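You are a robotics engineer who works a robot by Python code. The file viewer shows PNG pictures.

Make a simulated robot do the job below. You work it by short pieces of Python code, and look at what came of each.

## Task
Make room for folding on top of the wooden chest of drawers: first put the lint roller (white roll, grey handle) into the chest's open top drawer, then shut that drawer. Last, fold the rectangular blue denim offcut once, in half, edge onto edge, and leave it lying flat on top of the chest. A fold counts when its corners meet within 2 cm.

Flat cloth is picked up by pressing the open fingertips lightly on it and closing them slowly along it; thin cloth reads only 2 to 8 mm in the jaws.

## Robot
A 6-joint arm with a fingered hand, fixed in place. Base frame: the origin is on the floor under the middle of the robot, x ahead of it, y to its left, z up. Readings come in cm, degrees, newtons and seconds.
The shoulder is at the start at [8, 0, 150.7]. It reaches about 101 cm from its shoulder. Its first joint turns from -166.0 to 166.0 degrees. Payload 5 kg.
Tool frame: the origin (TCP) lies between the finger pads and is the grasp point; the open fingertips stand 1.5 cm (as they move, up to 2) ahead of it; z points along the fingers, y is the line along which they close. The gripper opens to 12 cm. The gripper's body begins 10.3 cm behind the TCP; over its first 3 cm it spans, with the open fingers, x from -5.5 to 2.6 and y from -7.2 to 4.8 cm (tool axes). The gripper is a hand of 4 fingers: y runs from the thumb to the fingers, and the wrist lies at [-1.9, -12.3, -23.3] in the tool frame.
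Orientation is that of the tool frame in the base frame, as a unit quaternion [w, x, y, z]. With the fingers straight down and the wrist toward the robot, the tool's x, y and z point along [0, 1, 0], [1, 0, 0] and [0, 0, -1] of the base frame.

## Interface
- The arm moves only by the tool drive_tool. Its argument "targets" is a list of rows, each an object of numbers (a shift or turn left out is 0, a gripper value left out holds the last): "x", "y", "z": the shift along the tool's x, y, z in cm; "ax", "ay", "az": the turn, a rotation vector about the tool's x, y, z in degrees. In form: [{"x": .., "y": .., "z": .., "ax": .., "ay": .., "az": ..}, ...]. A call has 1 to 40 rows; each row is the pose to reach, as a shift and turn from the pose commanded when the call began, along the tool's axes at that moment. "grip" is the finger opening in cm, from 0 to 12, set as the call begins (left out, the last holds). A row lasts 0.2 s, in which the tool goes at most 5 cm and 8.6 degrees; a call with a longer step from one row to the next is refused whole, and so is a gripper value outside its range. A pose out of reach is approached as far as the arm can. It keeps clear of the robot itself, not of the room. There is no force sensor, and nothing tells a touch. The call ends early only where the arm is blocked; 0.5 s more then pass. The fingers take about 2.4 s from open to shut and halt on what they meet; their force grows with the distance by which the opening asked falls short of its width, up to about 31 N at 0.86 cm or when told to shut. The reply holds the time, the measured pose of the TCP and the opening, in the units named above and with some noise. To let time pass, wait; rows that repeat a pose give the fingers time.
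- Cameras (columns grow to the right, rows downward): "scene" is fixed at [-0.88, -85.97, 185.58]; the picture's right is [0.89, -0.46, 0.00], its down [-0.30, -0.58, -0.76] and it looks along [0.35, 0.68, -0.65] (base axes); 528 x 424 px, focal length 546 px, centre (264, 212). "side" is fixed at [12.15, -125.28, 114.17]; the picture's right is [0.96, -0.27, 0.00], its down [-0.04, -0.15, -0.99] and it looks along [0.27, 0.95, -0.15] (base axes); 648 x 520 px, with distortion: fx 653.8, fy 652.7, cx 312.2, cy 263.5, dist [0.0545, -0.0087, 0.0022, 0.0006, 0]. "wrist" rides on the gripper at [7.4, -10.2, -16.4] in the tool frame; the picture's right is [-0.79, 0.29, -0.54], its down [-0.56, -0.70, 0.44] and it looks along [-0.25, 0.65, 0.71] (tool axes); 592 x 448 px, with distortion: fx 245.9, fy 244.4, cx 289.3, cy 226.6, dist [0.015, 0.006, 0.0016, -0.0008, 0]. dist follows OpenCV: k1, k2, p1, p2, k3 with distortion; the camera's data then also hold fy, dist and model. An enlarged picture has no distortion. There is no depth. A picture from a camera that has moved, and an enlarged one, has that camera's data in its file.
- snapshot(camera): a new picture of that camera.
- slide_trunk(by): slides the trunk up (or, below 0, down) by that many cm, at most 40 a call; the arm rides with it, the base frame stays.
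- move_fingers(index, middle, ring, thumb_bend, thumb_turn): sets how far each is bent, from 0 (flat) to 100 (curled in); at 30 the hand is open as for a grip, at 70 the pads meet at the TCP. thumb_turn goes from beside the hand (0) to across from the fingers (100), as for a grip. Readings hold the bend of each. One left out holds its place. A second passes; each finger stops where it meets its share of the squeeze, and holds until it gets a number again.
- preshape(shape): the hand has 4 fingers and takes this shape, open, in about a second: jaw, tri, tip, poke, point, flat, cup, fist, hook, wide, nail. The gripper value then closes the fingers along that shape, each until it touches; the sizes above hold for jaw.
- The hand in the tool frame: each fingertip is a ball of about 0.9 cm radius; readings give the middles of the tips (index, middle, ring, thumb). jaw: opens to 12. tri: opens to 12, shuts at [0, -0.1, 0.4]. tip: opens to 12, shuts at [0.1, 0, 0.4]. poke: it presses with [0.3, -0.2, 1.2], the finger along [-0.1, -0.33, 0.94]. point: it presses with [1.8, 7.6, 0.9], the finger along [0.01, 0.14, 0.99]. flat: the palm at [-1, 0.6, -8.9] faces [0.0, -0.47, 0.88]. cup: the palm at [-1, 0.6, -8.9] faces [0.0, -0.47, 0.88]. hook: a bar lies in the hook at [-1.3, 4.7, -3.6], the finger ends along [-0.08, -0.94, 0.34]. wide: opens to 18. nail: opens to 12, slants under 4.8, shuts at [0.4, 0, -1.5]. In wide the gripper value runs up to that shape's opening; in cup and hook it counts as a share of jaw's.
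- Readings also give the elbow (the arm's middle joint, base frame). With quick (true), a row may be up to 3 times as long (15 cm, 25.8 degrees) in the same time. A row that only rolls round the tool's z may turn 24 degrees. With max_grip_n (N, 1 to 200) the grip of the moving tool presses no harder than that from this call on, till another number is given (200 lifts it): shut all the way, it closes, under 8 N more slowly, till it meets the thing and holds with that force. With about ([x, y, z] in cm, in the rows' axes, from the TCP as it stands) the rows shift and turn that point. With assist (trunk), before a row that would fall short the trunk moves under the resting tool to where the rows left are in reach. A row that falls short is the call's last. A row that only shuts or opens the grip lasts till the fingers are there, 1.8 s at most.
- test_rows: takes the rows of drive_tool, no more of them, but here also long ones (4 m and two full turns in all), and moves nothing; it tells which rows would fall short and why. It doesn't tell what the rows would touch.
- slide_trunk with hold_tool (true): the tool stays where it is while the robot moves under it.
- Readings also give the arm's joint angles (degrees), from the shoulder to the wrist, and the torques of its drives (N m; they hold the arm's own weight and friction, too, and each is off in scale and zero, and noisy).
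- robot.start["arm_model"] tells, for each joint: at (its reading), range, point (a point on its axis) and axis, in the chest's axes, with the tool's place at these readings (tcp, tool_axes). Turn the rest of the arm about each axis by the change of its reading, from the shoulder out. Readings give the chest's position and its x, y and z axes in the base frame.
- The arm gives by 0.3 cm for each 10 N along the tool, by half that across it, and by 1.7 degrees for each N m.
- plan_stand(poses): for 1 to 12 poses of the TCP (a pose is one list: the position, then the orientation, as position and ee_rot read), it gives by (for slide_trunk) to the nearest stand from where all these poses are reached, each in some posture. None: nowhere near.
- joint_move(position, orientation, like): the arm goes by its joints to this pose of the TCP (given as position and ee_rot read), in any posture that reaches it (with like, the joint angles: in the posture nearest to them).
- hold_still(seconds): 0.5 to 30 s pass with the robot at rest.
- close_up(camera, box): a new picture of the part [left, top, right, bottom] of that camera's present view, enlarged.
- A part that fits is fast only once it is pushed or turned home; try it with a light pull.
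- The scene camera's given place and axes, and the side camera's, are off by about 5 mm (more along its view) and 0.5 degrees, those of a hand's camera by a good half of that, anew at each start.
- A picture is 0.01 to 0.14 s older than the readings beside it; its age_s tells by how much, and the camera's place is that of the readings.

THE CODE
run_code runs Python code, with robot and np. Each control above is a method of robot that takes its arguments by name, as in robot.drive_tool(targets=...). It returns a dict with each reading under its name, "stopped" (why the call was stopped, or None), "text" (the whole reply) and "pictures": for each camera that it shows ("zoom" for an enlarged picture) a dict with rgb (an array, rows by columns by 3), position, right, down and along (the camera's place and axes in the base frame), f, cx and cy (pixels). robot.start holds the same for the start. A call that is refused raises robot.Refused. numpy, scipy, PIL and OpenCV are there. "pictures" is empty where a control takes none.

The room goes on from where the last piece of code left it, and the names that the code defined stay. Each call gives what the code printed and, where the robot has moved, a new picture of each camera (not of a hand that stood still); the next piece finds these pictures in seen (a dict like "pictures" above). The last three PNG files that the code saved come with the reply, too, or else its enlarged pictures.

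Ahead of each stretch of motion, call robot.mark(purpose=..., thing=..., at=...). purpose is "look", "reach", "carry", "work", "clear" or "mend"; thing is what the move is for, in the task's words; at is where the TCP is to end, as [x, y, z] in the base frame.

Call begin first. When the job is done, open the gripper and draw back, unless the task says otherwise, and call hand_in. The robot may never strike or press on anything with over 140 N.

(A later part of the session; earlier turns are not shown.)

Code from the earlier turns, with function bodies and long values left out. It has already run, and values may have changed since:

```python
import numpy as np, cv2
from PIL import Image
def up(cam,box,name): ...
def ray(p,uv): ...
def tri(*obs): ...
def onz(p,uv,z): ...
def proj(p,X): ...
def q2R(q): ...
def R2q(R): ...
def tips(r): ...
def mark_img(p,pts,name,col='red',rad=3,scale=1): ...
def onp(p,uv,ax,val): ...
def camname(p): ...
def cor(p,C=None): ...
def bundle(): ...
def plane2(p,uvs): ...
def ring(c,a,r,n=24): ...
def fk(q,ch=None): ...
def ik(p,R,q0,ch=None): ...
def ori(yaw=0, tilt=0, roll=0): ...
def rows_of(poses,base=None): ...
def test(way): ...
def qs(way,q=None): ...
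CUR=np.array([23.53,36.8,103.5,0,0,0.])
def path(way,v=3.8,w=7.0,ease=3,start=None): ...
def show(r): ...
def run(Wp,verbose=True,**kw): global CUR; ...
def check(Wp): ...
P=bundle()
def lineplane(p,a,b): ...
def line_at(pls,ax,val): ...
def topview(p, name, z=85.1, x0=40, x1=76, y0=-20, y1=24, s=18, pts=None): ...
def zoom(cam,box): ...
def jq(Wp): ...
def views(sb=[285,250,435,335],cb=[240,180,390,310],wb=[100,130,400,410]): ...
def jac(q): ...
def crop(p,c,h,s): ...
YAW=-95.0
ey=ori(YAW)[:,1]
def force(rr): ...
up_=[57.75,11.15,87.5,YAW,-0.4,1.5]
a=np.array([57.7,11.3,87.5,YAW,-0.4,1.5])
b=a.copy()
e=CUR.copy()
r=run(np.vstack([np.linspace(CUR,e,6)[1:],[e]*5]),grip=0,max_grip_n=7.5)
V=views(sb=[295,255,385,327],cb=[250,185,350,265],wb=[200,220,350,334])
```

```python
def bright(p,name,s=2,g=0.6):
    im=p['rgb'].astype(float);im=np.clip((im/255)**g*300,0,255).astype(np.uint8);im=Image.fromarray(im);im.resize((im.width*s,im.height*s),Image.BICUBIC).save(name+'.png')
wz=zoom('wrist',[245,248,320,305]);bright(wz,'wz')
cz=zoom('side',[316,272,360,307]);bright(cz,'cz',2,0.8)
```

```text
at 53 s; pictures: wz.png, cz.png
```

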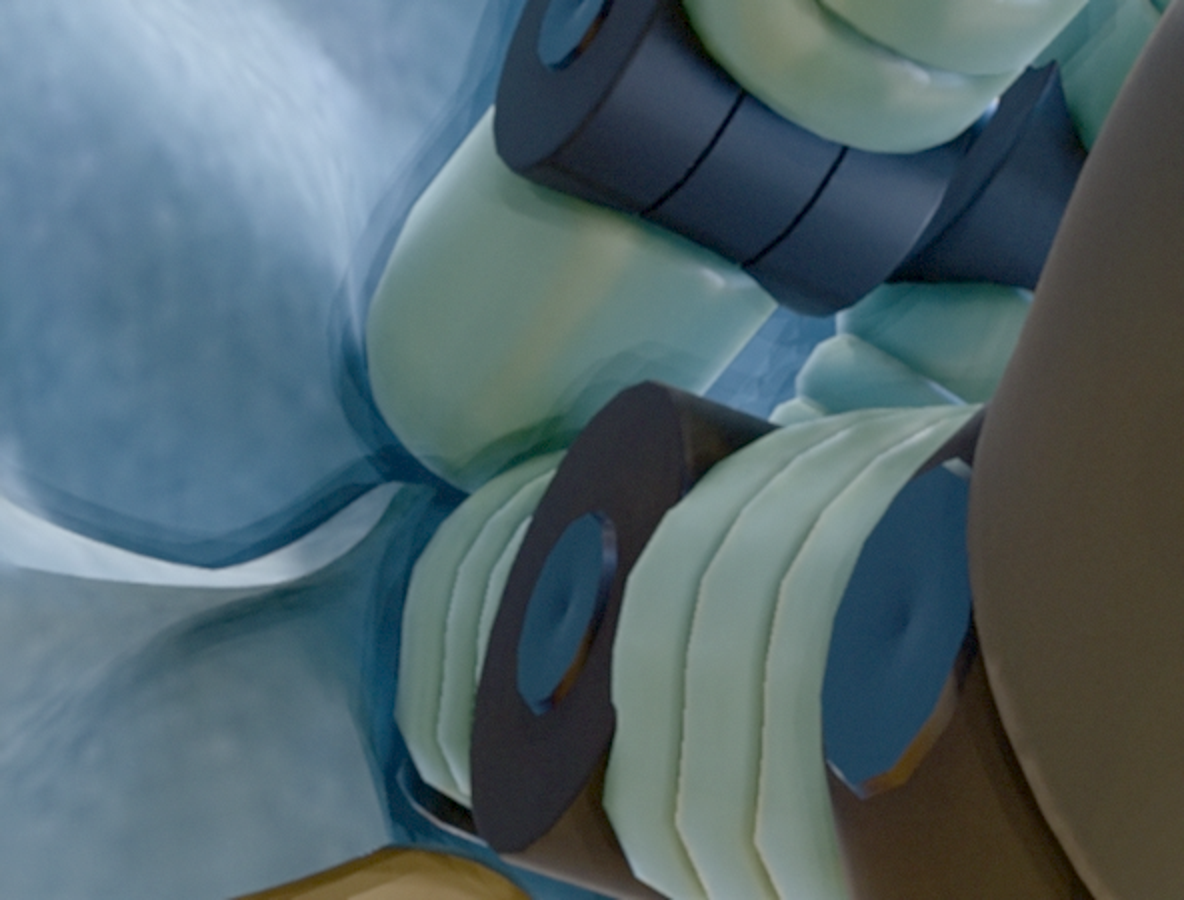

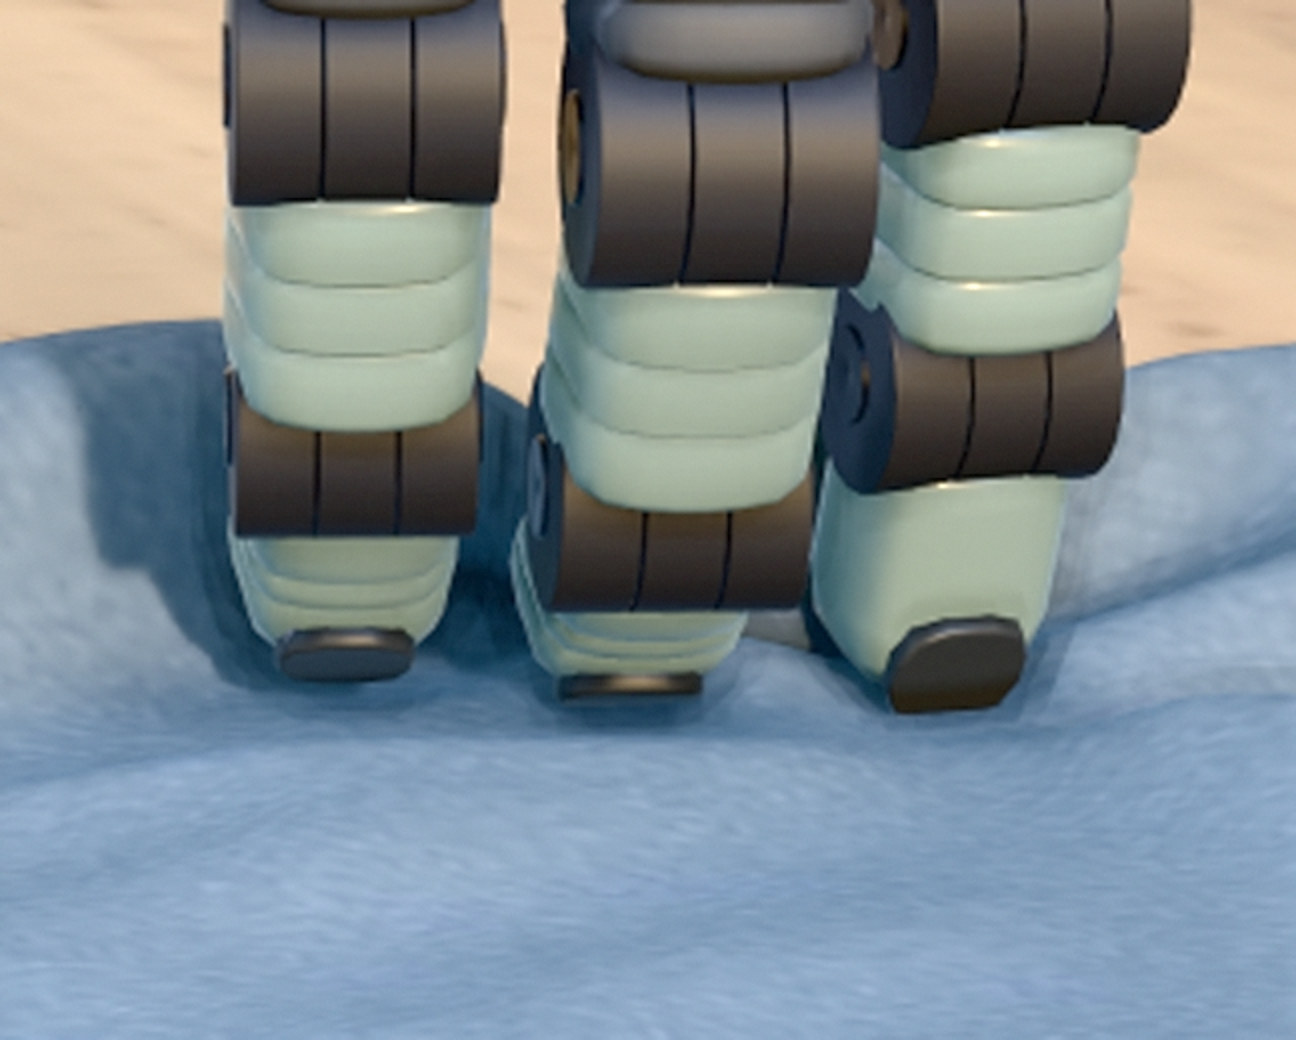

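```python
e=CUR.copy();e[2]=88.3;e[:3]+=ey*0.2
robot.mark(purpose='work',thing='blue denim offcut',at=[float(x) for x in e[:3]])
r=run(path([e],v=0.6,ease=1))
V=views(sb=[285,250,435,335],cb=[240,180,390,310],wb=[100,180,400,410])
```

```text
clock 53.8
stopped None
position [57.64, 9.55, 88.43]
ee_rot [-0.003, 0.999, -0.043, 0.013]
width 0.0
bend [70.0, 71.0, 71.0, 71.0, 100.0]
fingertips [[0.81, 0.38, 0.52], [-1.48, 0.49, 0.45], [-3.6, 0.2, 0.03], [-0.13, -0.66, 0.2]]
joint angles [-24.4, 21.9, 0.0, 70.1, -33.7, -107.5, 114.0]
joint torques [0.58, 18.65, 0.76, 8.76, -1.19, -0.23, 0.22]
chest position [0.07, 0.01, 150.84]
cmd [ 57.55   9.56  88.3  -95.    -0.4    1.5 ] err [ 0.09 -0.01  0.13] [0.01 0.03 0.08]
at 54 s; pictures: scene, wrist, side, v1.png, v2.png, v3.png
```

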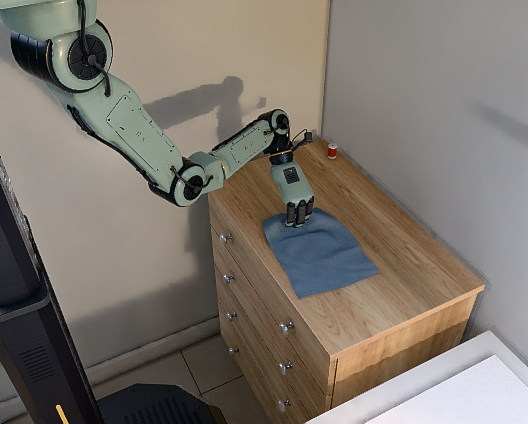

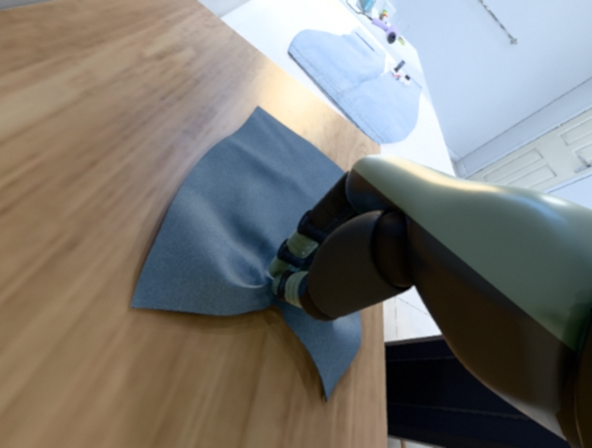

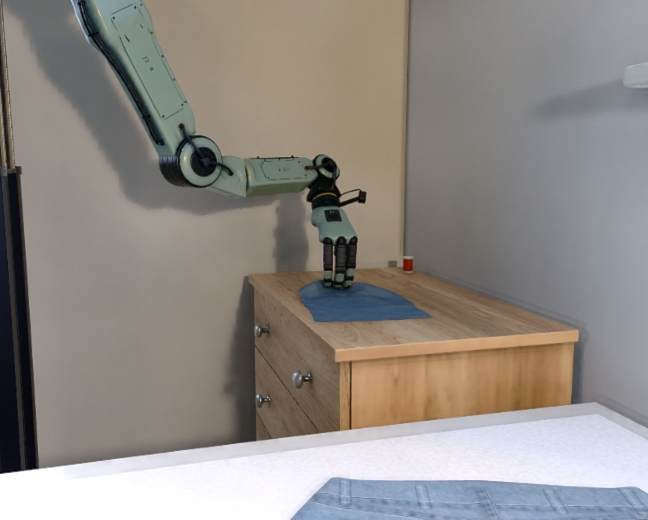

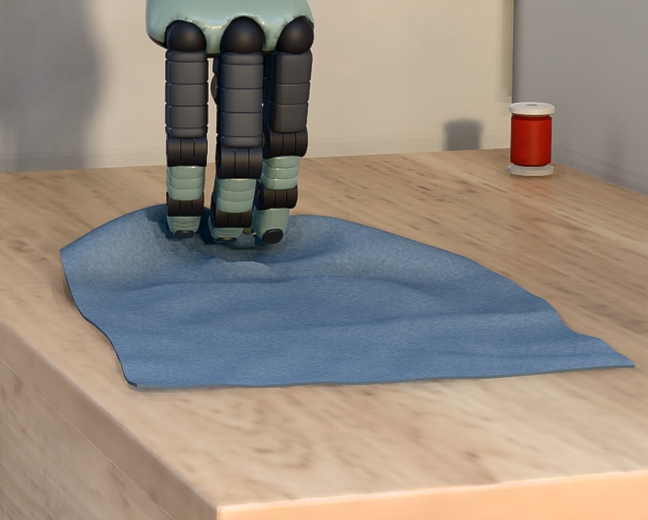

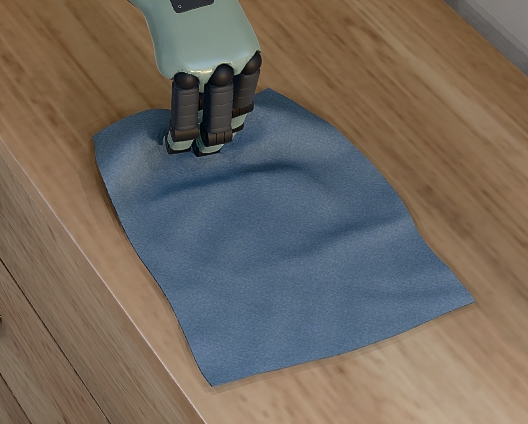

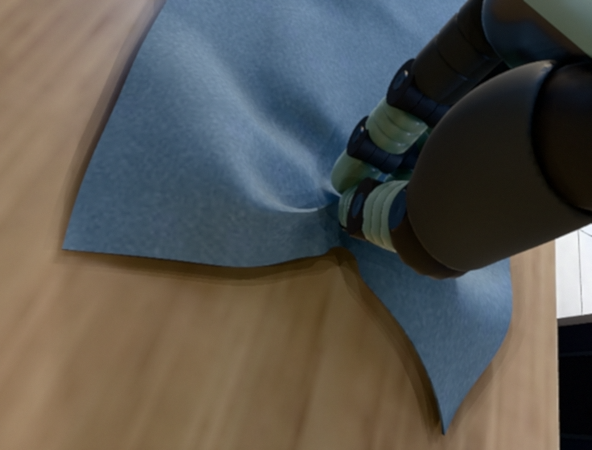

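```python
way=[[57.45,8.0,92,YAW,-6,1],[57.2,4.6,95.6,YAW,-16,0.5],[56.95,0.0,97.0,YAW,-28,0]]
Wp=path(way,v=1.3,w=4,ease=3);print(len(Wp))
rest=path([[56.6,-5,95.5,YAW,-40,0],[56.4,-9,92,YAW,-48,0],[56.3,-12,89,YAW,-50,0]],start=Wp[-1])
Q=jq(np.vstack([Wp,rest]))
if check(np.vstack([Wp,rest])):
    robot.mark(purpose='work',thing='blue denim offcut',at=[56.3,-12,89])
    r=run(Wp)
    V=views(sb=[280,215,440,340],cb=[240,180,390,310],wb=[60,130,460,440])
```

```text
13
[ -24.   15.    0.   72.  -33. -115.   71.] [  26.   21.    0.  100.   12. -101.  113.] [6. 1. 0. 6. 6. 4. 4.]
every row is in reach
clock 57.1
stopped None
position [57.02, 0.0, 97.01]
ee_rot [-0.24, 0.97, -0.043, 0.011]
width 0.0
bend [70.0, 71.0, 71.0, 71.0, 100.0]
fingertips [[0.81, 0.38, 0.52], [-1.48, 0.49, 0.45], [-3.6, 0.2, 0.03], [-0.13, -0.66, 0.2]]
joint angles [-0.3, 15.4, 0.0, 99.4, -10.1, -115.2, 91.1]
joint torques [0.68, 15.96, 0.84, 9.19, -0.27, 0.39, 0.1]
chest position [0.05, -0.02, 150.84]
cmd [ 56.95   0.    97.   -95.   -28.    -0.  ] err [ 0.07 -0.    0.01] [-0.21 -0.02 -0.09]
at 58 s; pictures: scene, wrist, side, v1.png, v2.png, v3.png
```

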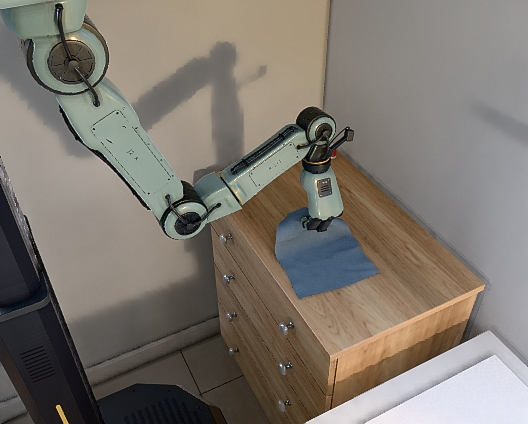

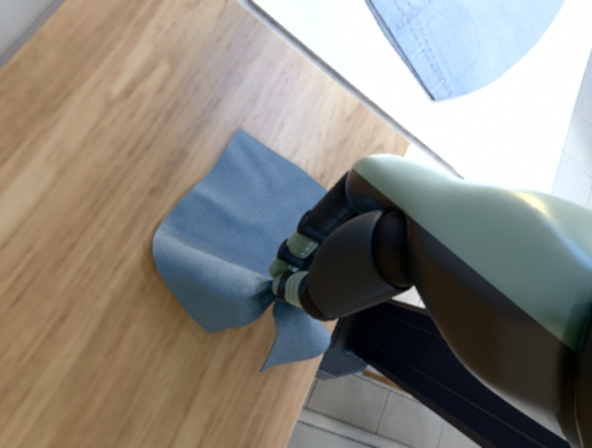

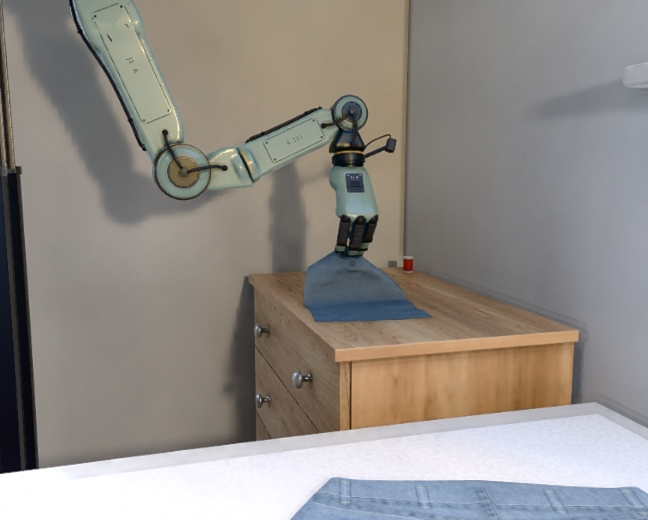

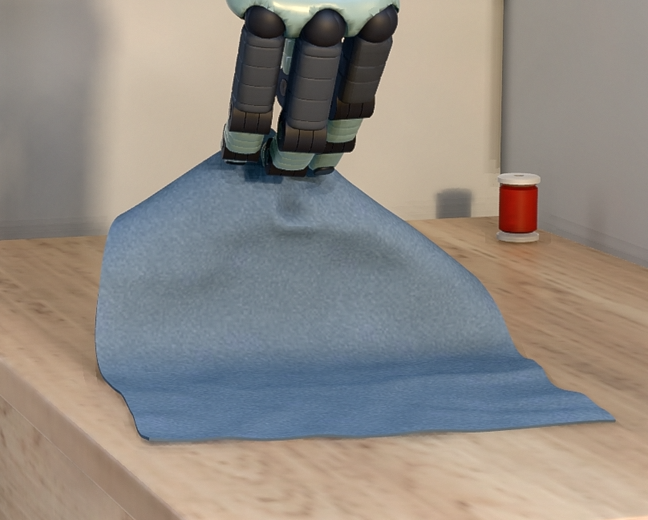

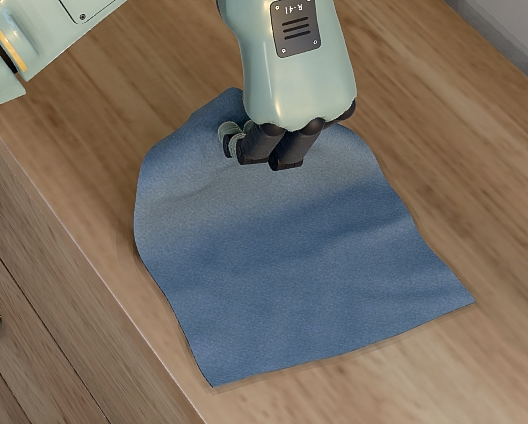

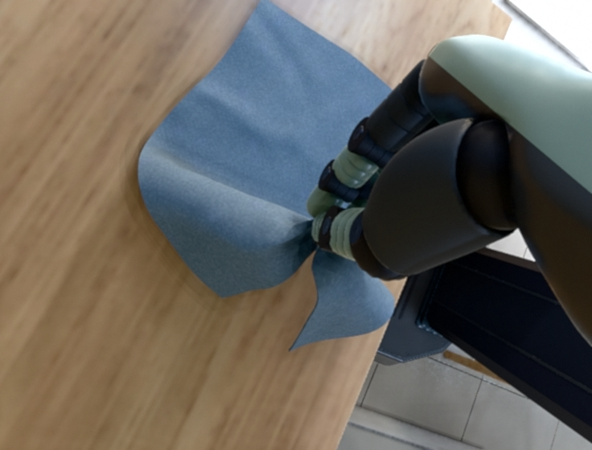

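```python
Vtop=V
pin=np.array(r['position'])+q2R(r['ee_rot'])@np.array([-0.3,-0.3,0.9]);print(pin)
for nm,uv in(('BL',(222,297)),('FL',(289,351)),('notch',(318,250))):
    o,d=ray(cor(V[2]),uv)
    for t in np.arange(20,33,2.):
        X=o+t*d;print(nm,X.round(1),round(np.linalg.norm(X-pin),1),proj(cor(V[1]),X)[0].round(),proj(cor(V[0]),X)[0].round())
wz=zoom('wrist',[140,200,370,390]);bright(wz,'wz',2,0.9)
```

```text
[56.78237668  0.708937   96.35353714]
BL [60.6  6.2 97.2] 6.7 [269.  57.] [330. 119.]
BL [60.2  6.7 95.3] 6.9 [261.  73.] [319. 153.]
BL [59.8  7.2 93.4] 7.7 [252.  89.] [309. 188.]
BL [59.4  7.7 91.5] 8.9 [244. 105.] [299. 221.]
BL [59.   8.2 89.6] 10.3 [236. 120.] [289. 255.]
BL [58.7  8.8 87.7] 11.9 [227. 135.] [279. 288.]
BL [58.3  9.3 85.8] 13.7 [220. 149.] [269. 321.]
FL [56.7  6.9 98.6] 6.6 [224.  52.] [257.  93.]
FL [56.   7.5 96.9] 6.8 [211.  68.] [240. 126.]
FL [55.2  8.1 95.1] 7.6 [198.  83.] [223. 157.]
FL [54.5  8.7 93.4] 8.8 [186.  99.] [205. 189.]
FL [53.7  9.3 91.6] 10.3 [173. 114.] [189. 220.]
FL [53.   9.9 89.9] 11.9 [161. 129.] [172. 252.]
FL [52.2 10.5 88.1] 13.6 [149. 144.] [155. 282.]
notch [57.2  2.2 97.5] 1.9 [259.  95.] [294. 124.]
notch [56.5  2.3 95.6] 1.8 [249. 115.] [280. 161.]
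notch [55.8  2.5 93.8] 3.3 [239. 135.] [266. 197.]
notch [55.   2.6 91.9] 5.1 [229. 155.] [252. 233.]
notch [54.3  2.7 90. ] 7.1 [220. 174.] [238. 269.]
notch [53.6  2.8 88.2] 9.0 [211. 193.] [224. 305.]
notch [52.9  3.  86.3] 11.0 [201. 212.] [209. 341.]
at 60 s; pictures: wz.png
```

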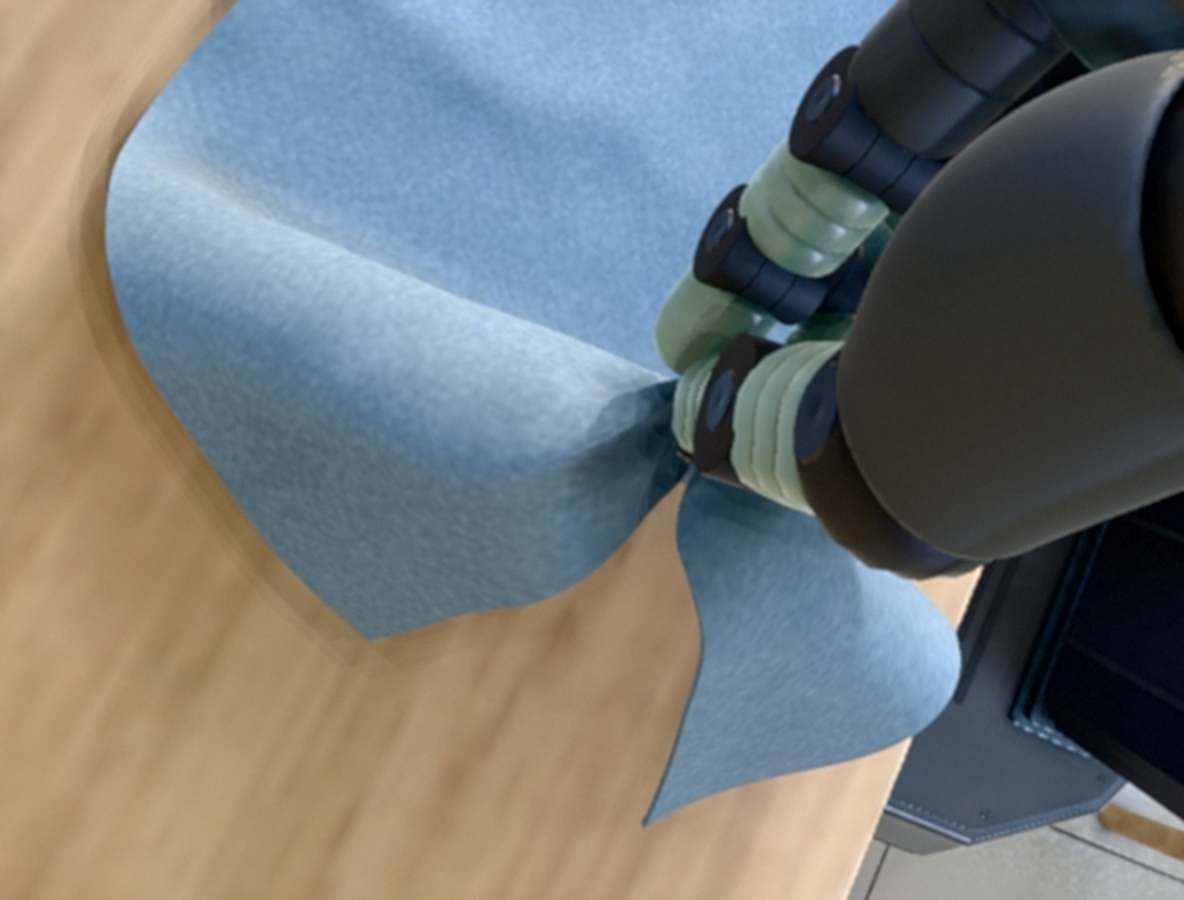

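```python
way=[[56.7,-4.5,96.3,YAW,-48,0],[56.5,-9.0,93.3,YAW,-72,0]]
Wp=path(way,v=1.3,w=5,ease=3);print(len(Wp))
Q=jq(Wp);print(Q[:,5].round())
if check(Wp):
    r=run(Wp)
    V=views(sb=[280,215,440,340],cb=[240,180,390,310],wb=[60,130,460,440])
```

```text
11
[   1.   15.    0.   72.   -8. -115.   70.] [  31.   21.    0.  100.   33. -107.   90.] [4. 1. 0. 6. 5. 1. 3.]
[-115. -115. -114. -113. -113. -112. -111. -110. -109. -108. -107.]
every row is in reach
clock 62.5
stopped None
position [56.45, -9.17, 93.49]
ee_rot [-0.587, 0.808, -0.035, 0.027]
width 0.0
bend [70.0, 71.0, 71.0, 71.0, 100.0]
fingertips [[0.81, 0.38, 0.52], [-1.48, 0.49, 0.45], [-3.6, 0.2, 0.03], [-0.13, -0.66, 0.2]]
joint angles [31.2, 21.2, 0.0, 72.1, 32.6, -107.5, 69.8]
joint torques [0.33, 17.37, 0.79, 10.14, 1.01, -0.04, 0.04]
chest position [0.08, -0.04, 150.84]
cmd [ 56.5  -9.   93.3 -95.  -72.    0. ] err [-0.05 -0.17  0.19] [-0.01 -0.15 -0.07]
at 63 s; pictures: scene, wrist, side, v1.png, v2.png, v3.png
```

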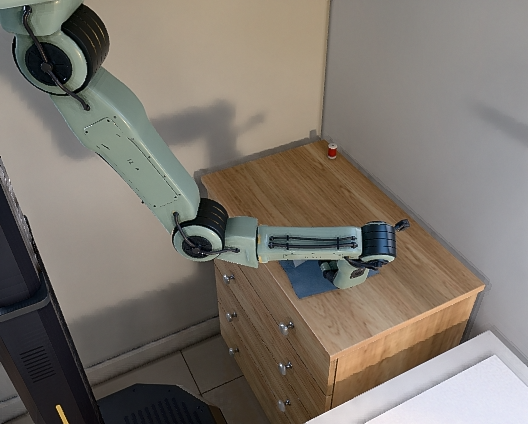

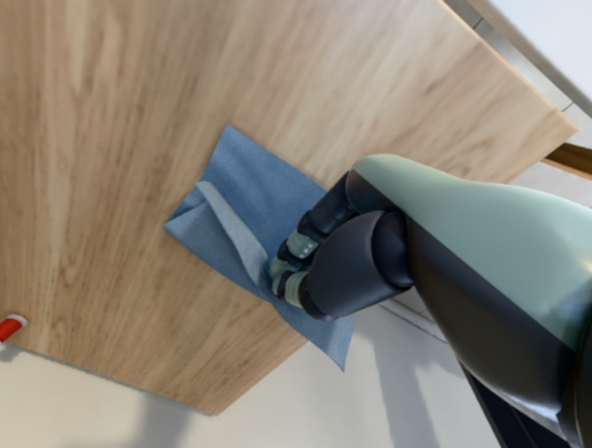

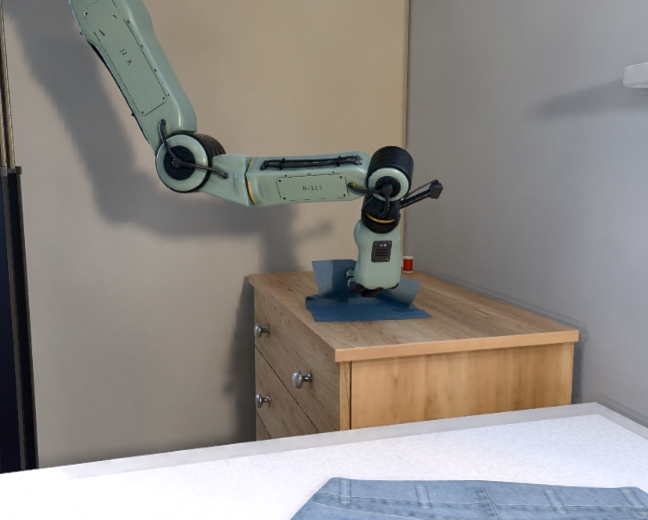

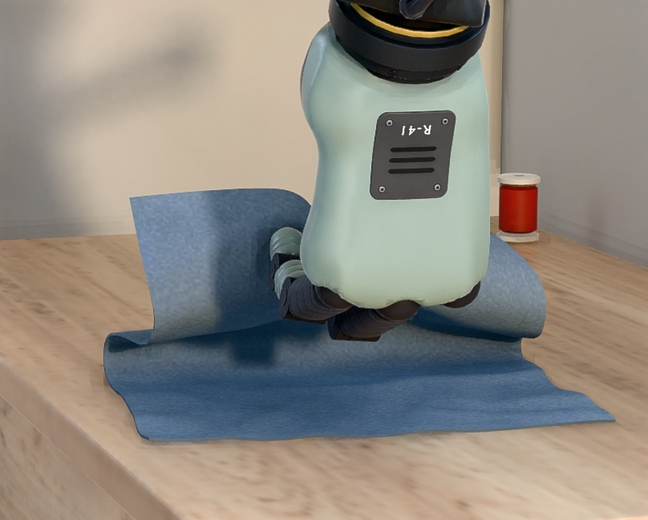

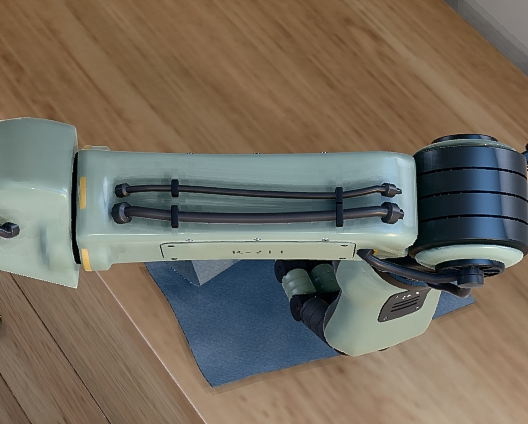

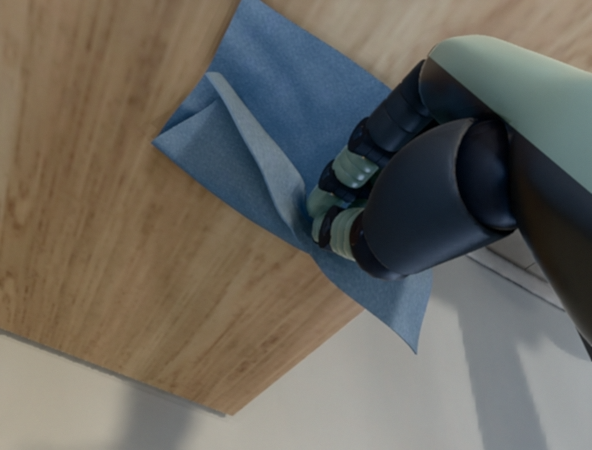

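```python
pin=np.array(r['position'])+q2R(r['ee_rot'])@np.array([-0.3,-0.3,0.9]);print(pin)
print('FL',tri((cor(V[0]),(131,198)),(cor(V[2]),(416,353))))
for nm,uv in(('BL',(152,142)),('bulge',(210,72)),('notch',(310,252))):
    o,d=ray(cor(V[2]),uv)
    for t in np.arange(20,33,2.):
        X=o+t*d;print(nm,X.round(1),round(np.linalg.norm(X-pin),1),proj(cor(V[0]),X)[0].round())
print('BR',onz(cor(seen['wrist']),(228,124),85.05),'FR',onz(cor(V[1]),(212,387),85.35),onz(cor(V[1]),(474,301),85.05))
wz=zoom('wrist',[150,140,330,320]);bright(wz,'wz',2,0.9)
cz=zoom('side',[296,250,366,326]);bright(cz,'cz',2,0.9)
cz2=zoom('side',[370,255,440,326]);bright(cz2,'cz2',2,0.9)
```

```text
[56.23493286 -8.1985556  93.49647407]
FL (array([46.7 , -3.91, 95.13]), array([0.11, 0.11]))
BL [66.6 -8.4 94.2] 10.4 [551. 211.]
BL [67.  -7.  92.8] 10.9 [546. 235.]
BL [67.4 -5.6 91.3] 11.7 [541. 258.]
BL [67.8 -4.3 89.9] 12.7 [536. 281.]
BL [68.2 -2.9 88.5] 14.0 [531. 303.]
BL [68.6 -1.6 87.1] 15.4 [527. 325.]
BL [69.  -0.2 85.7] 17.0 [522. 346.]
bulge [ 66.1 -11.9  91.4] 10.7 [571. 281.]
bulge [ 66.4 -10.9  89.7] 11.2 [567. 312.]
bulge [66.8 -9.8 88. ] 12.0 [564. 342.]
bulge [67.1 -8.8 86.3] 13.1 [560. 372.]
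bulge [67.5 -7.8 84.6] 14.3 [557. 400.]
bulge [67.8 -6.8 82.9] 15.7 [554. 429.]
bulge [68.1 -5.8 81.2] 17.3 [551. 457.]
notch [57.  -7.9 95.4] 2.0 [360. 194.]
notch [56.4 -6.4 94.1] 1.9 [338. 217.]
notch [55.8 -5.  92.8] 3.3 [317. 239.]
notch [55.2 -3.6 91.5] 5.1 [296. 261.]
notch [54.7 -2.2 90.2] 7.0 [275. 283.]
notch [54.1 -0.8 88.9] 9.0 [255. 304.]
notch [53.5  0.6 87.6] 11.0 [235. 324.]
BR [ 67.38 -14.49  85.05] FR [ 44.97 -12.57  85.35] [ 67.28 -14.22  85.05]
at 64 s; pictures: wz.png, cz.png, cz2.png
```

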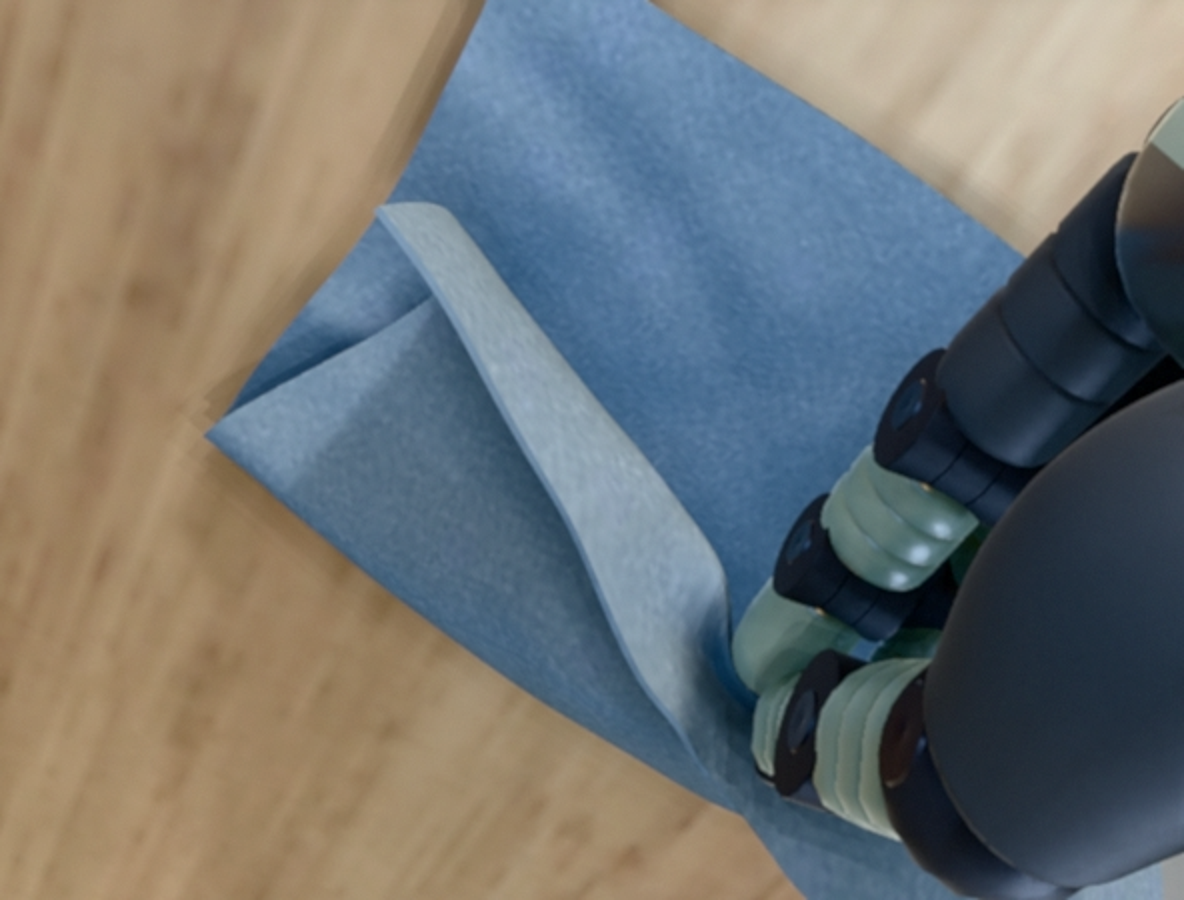

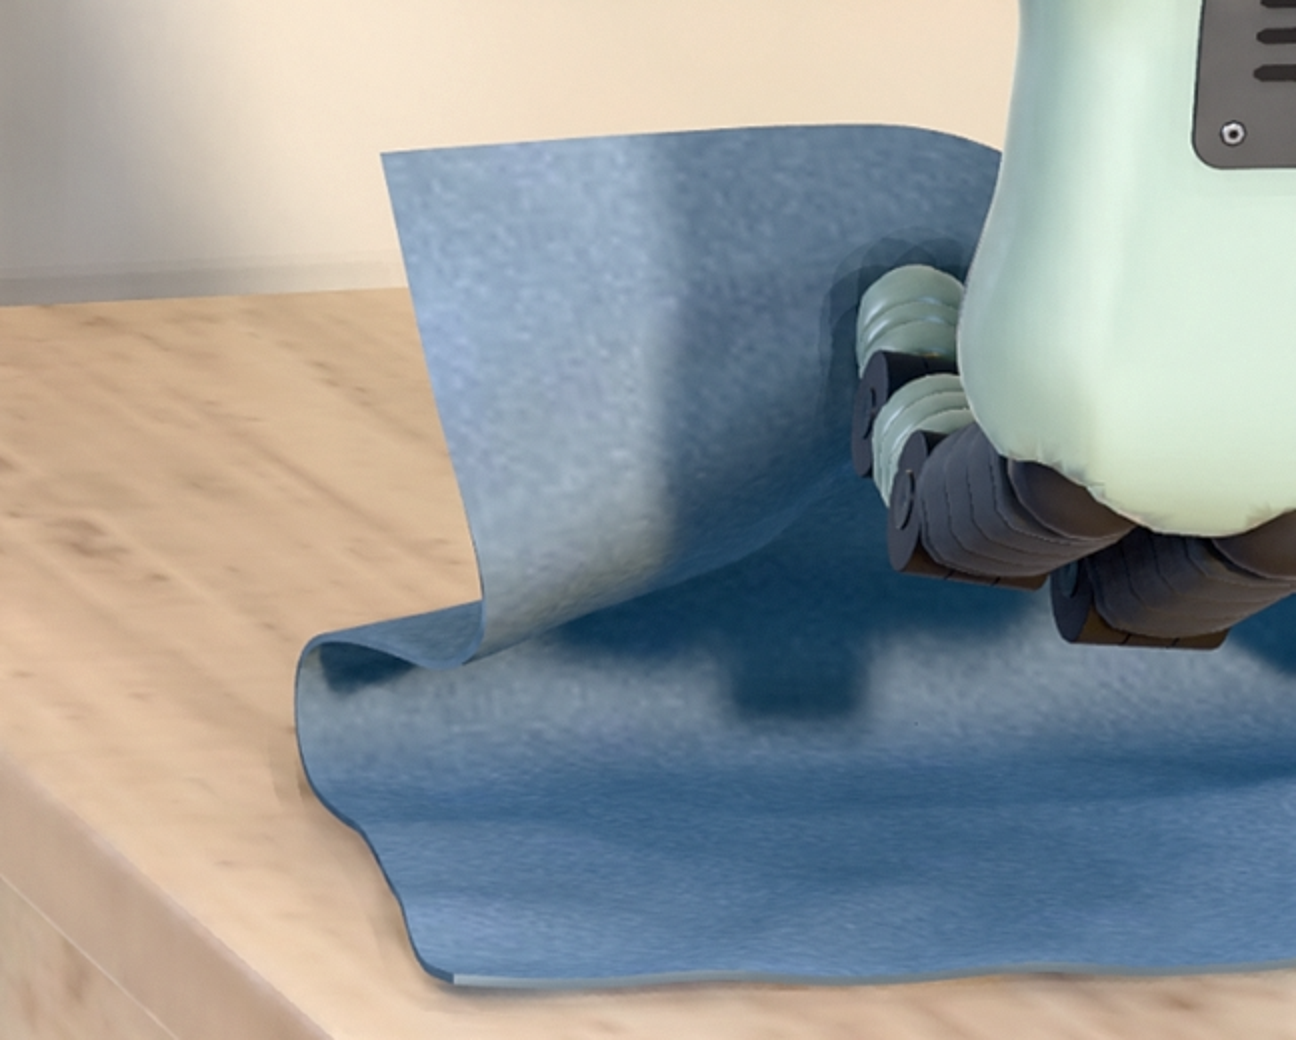

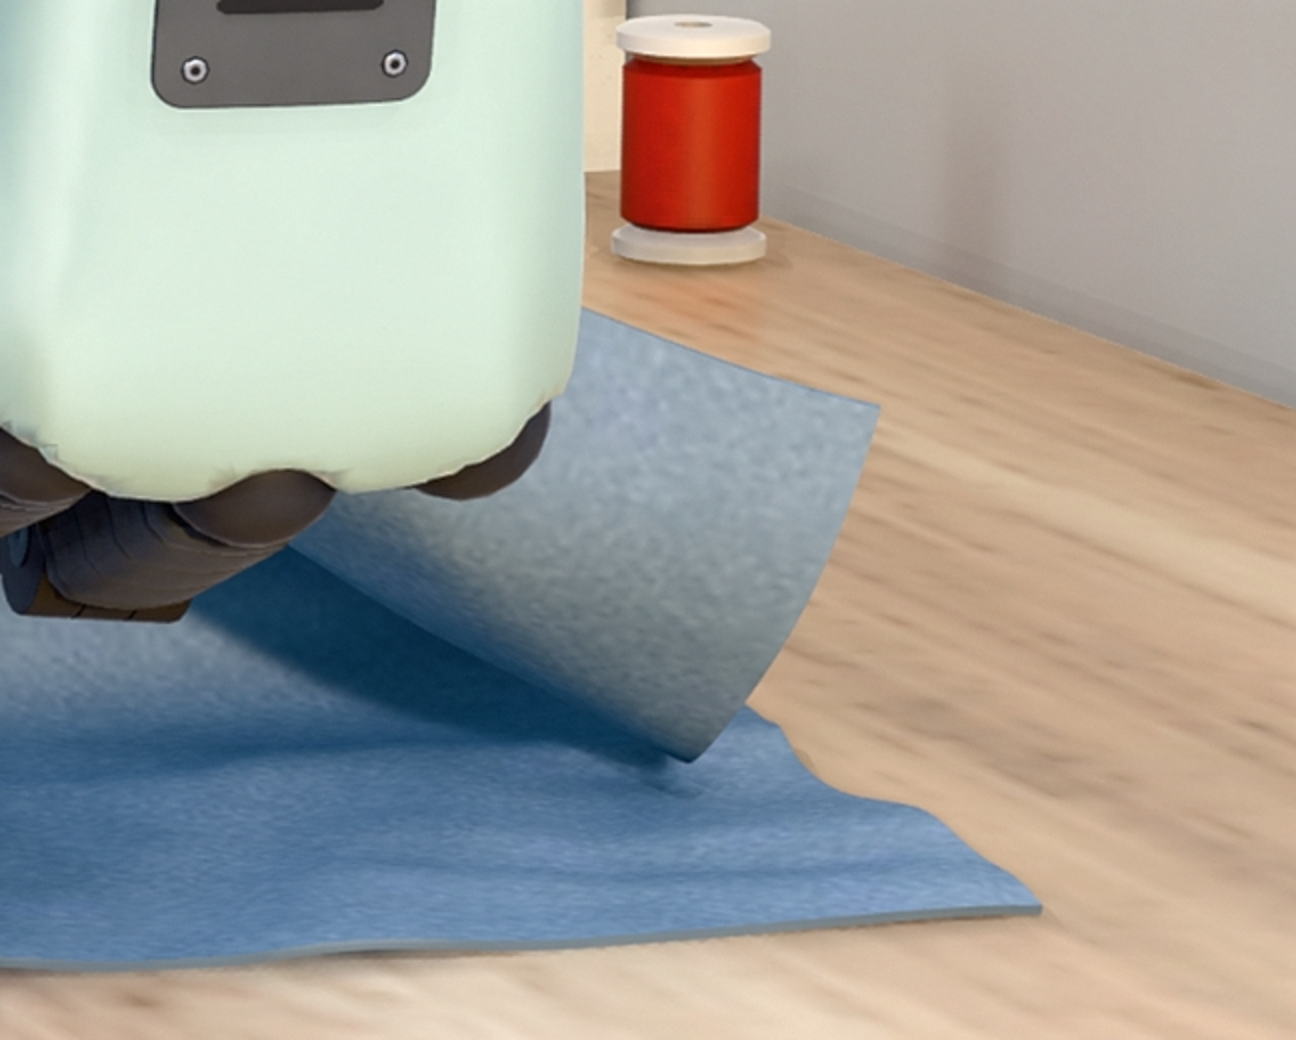

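```python
print('knuckle',onp(cor(cz),(600/1.0*1.0,323),1,-14.5))
way=[[55.95,-10.8,90.5,YAW,-72,0]]
Wp=path(way,v=0.7,w=5,ease=2);print(len(Wp))
if check(Wp):
    robot.mark(purpose='work',thing='blue denim offcut',at=[55.95,-10.8,90.5])
    r=run(np.vstack([Wp,[Wp[-1]]*2]))
    V=views(sb=[290,240,440,340],cb=[240,200,400,320],wb=[90,80,450,420])
```

```text
knuckle [ 55.01 -14.5   89.68]
6
every row is in reach
clock 65.6
stopped None
position [55.83, -10.7, 90.54]
ee_rot [-0.585, 0.809, -0.035, 0.027]
width 0.0
bend [70.0, 71.0, 71.0, 71.0, 100.0]
fingertips [[0.81, 0.38, 0.52], [-1.48, 0.49, 0.45], [-3.6, 0.2, 0.03], [-0.13, -0.66, 0.2]]
joint angles [33.1, 22.3, 0.0, 65.8, 31.2, -103.8, 65.2]
joint torques [0.46, 17.74, 0.64, 9.82, 1.02, -0.3, 0.13]
chest position [0.07, -0.02, 150.84]
cmd [ 55.95 -10.8   90.5  -95.   -72.     0.  ] err [-0.12  0.1   0.04] [-0.26 -0.13 -0.07]
at 66 s; pictures: scene, wrist, side, v1.png, v2.png, v3.png
```

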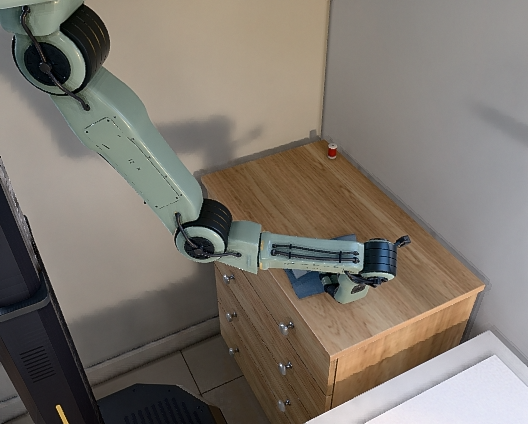

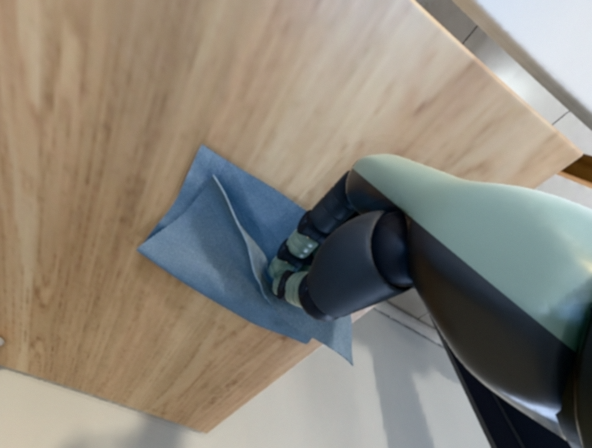

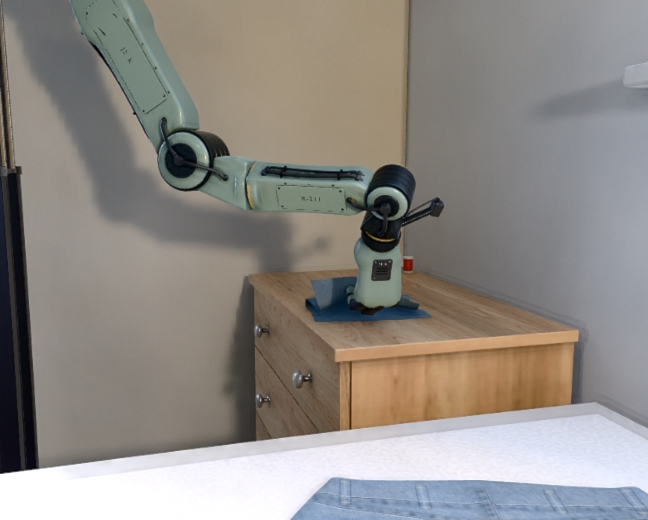

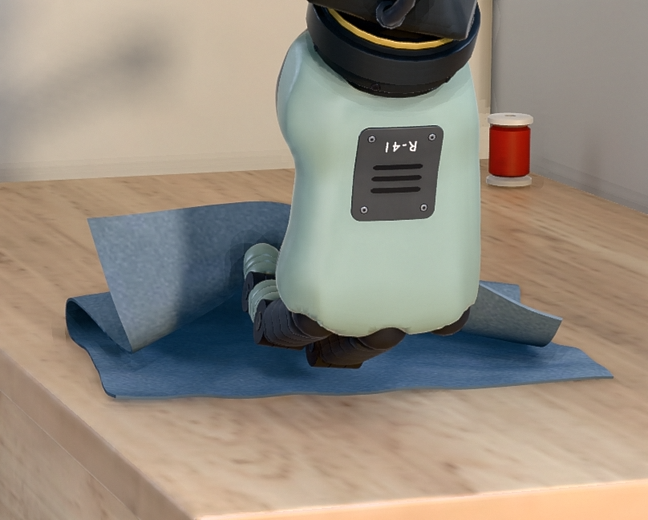

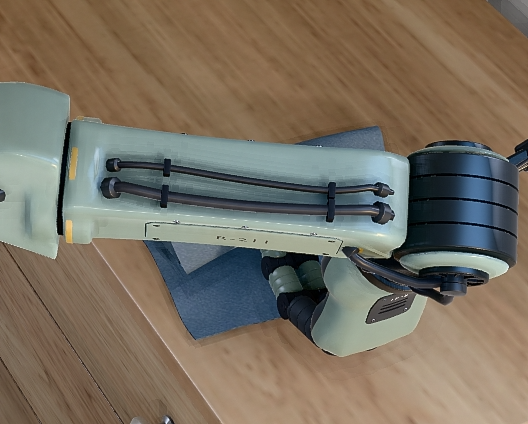

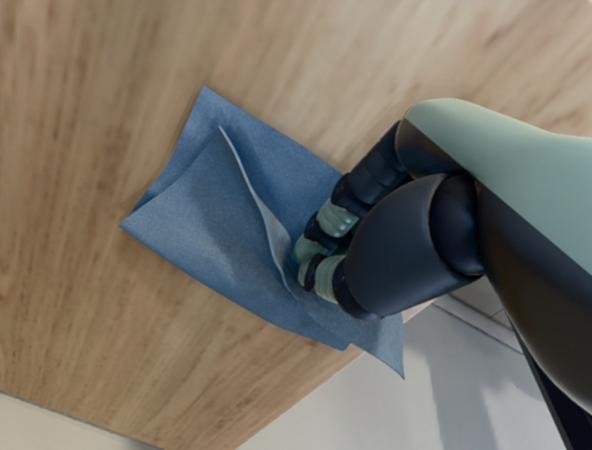

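```python
s1=zoom('side',[298,270,358,330]);bright(s1,'s1',2,0.9)
s2=zoom('side',[385,280,439,326]);bright(s2,'s2',2,0.9)
s3=zoom('wrist',[125,130,305,310]);bright(s3,'s3',2,0.9)
print('FL',tri((cor(V[0]),(88,219)),(cor(V[2]),(404,379))))
print('BL',tri((cor(V[0]),(561,318)),(cor(V[2]),(219,126))))
print('loopB',tri((cor(V[0]),(519,285)),(cor(V[2]),(121,226)),(cor(V[1]),(381,127))))
print('loopF',tri((cor(V[0]),(68,298)),(cor(V[2]),(345,350))))
print('sagF',tri((cor(V[0]),(132,351)),(cor(V[1]),(187,274))))
print('BR',tri((cor(V[0]),(613,377)),(cor(V[2]),(205,85))),'FR',tri((cor(V[0]),(113,395)),(cor(V[1]),(198,339))))
```

```text
FL (array([45.68, -6.28, 91.87]), array([0.01, 0.01]))
BL (array([ 65.09, -13.87,  87.77]), array([0.06, 0.06]))
loopB (array([68.81, -1.06, 86.57]), array([0.06, 0.11, 0.09]))
loopF (array([46.55,  0.19, 86.9 ]), array([0.06, 0.06]))
sagF (array([47.38, -7.25, 85.99]), array([0.04, 0.04]))
BR (array([ 67.38, -14.4 ,  85.09]), array([0.03, 0.03])) FR (array([ 45.03, -12.73,  85.48]), array([0.1, 0.1]))
at 66 s; pictures: s1.png, s2.png, s3.png
```

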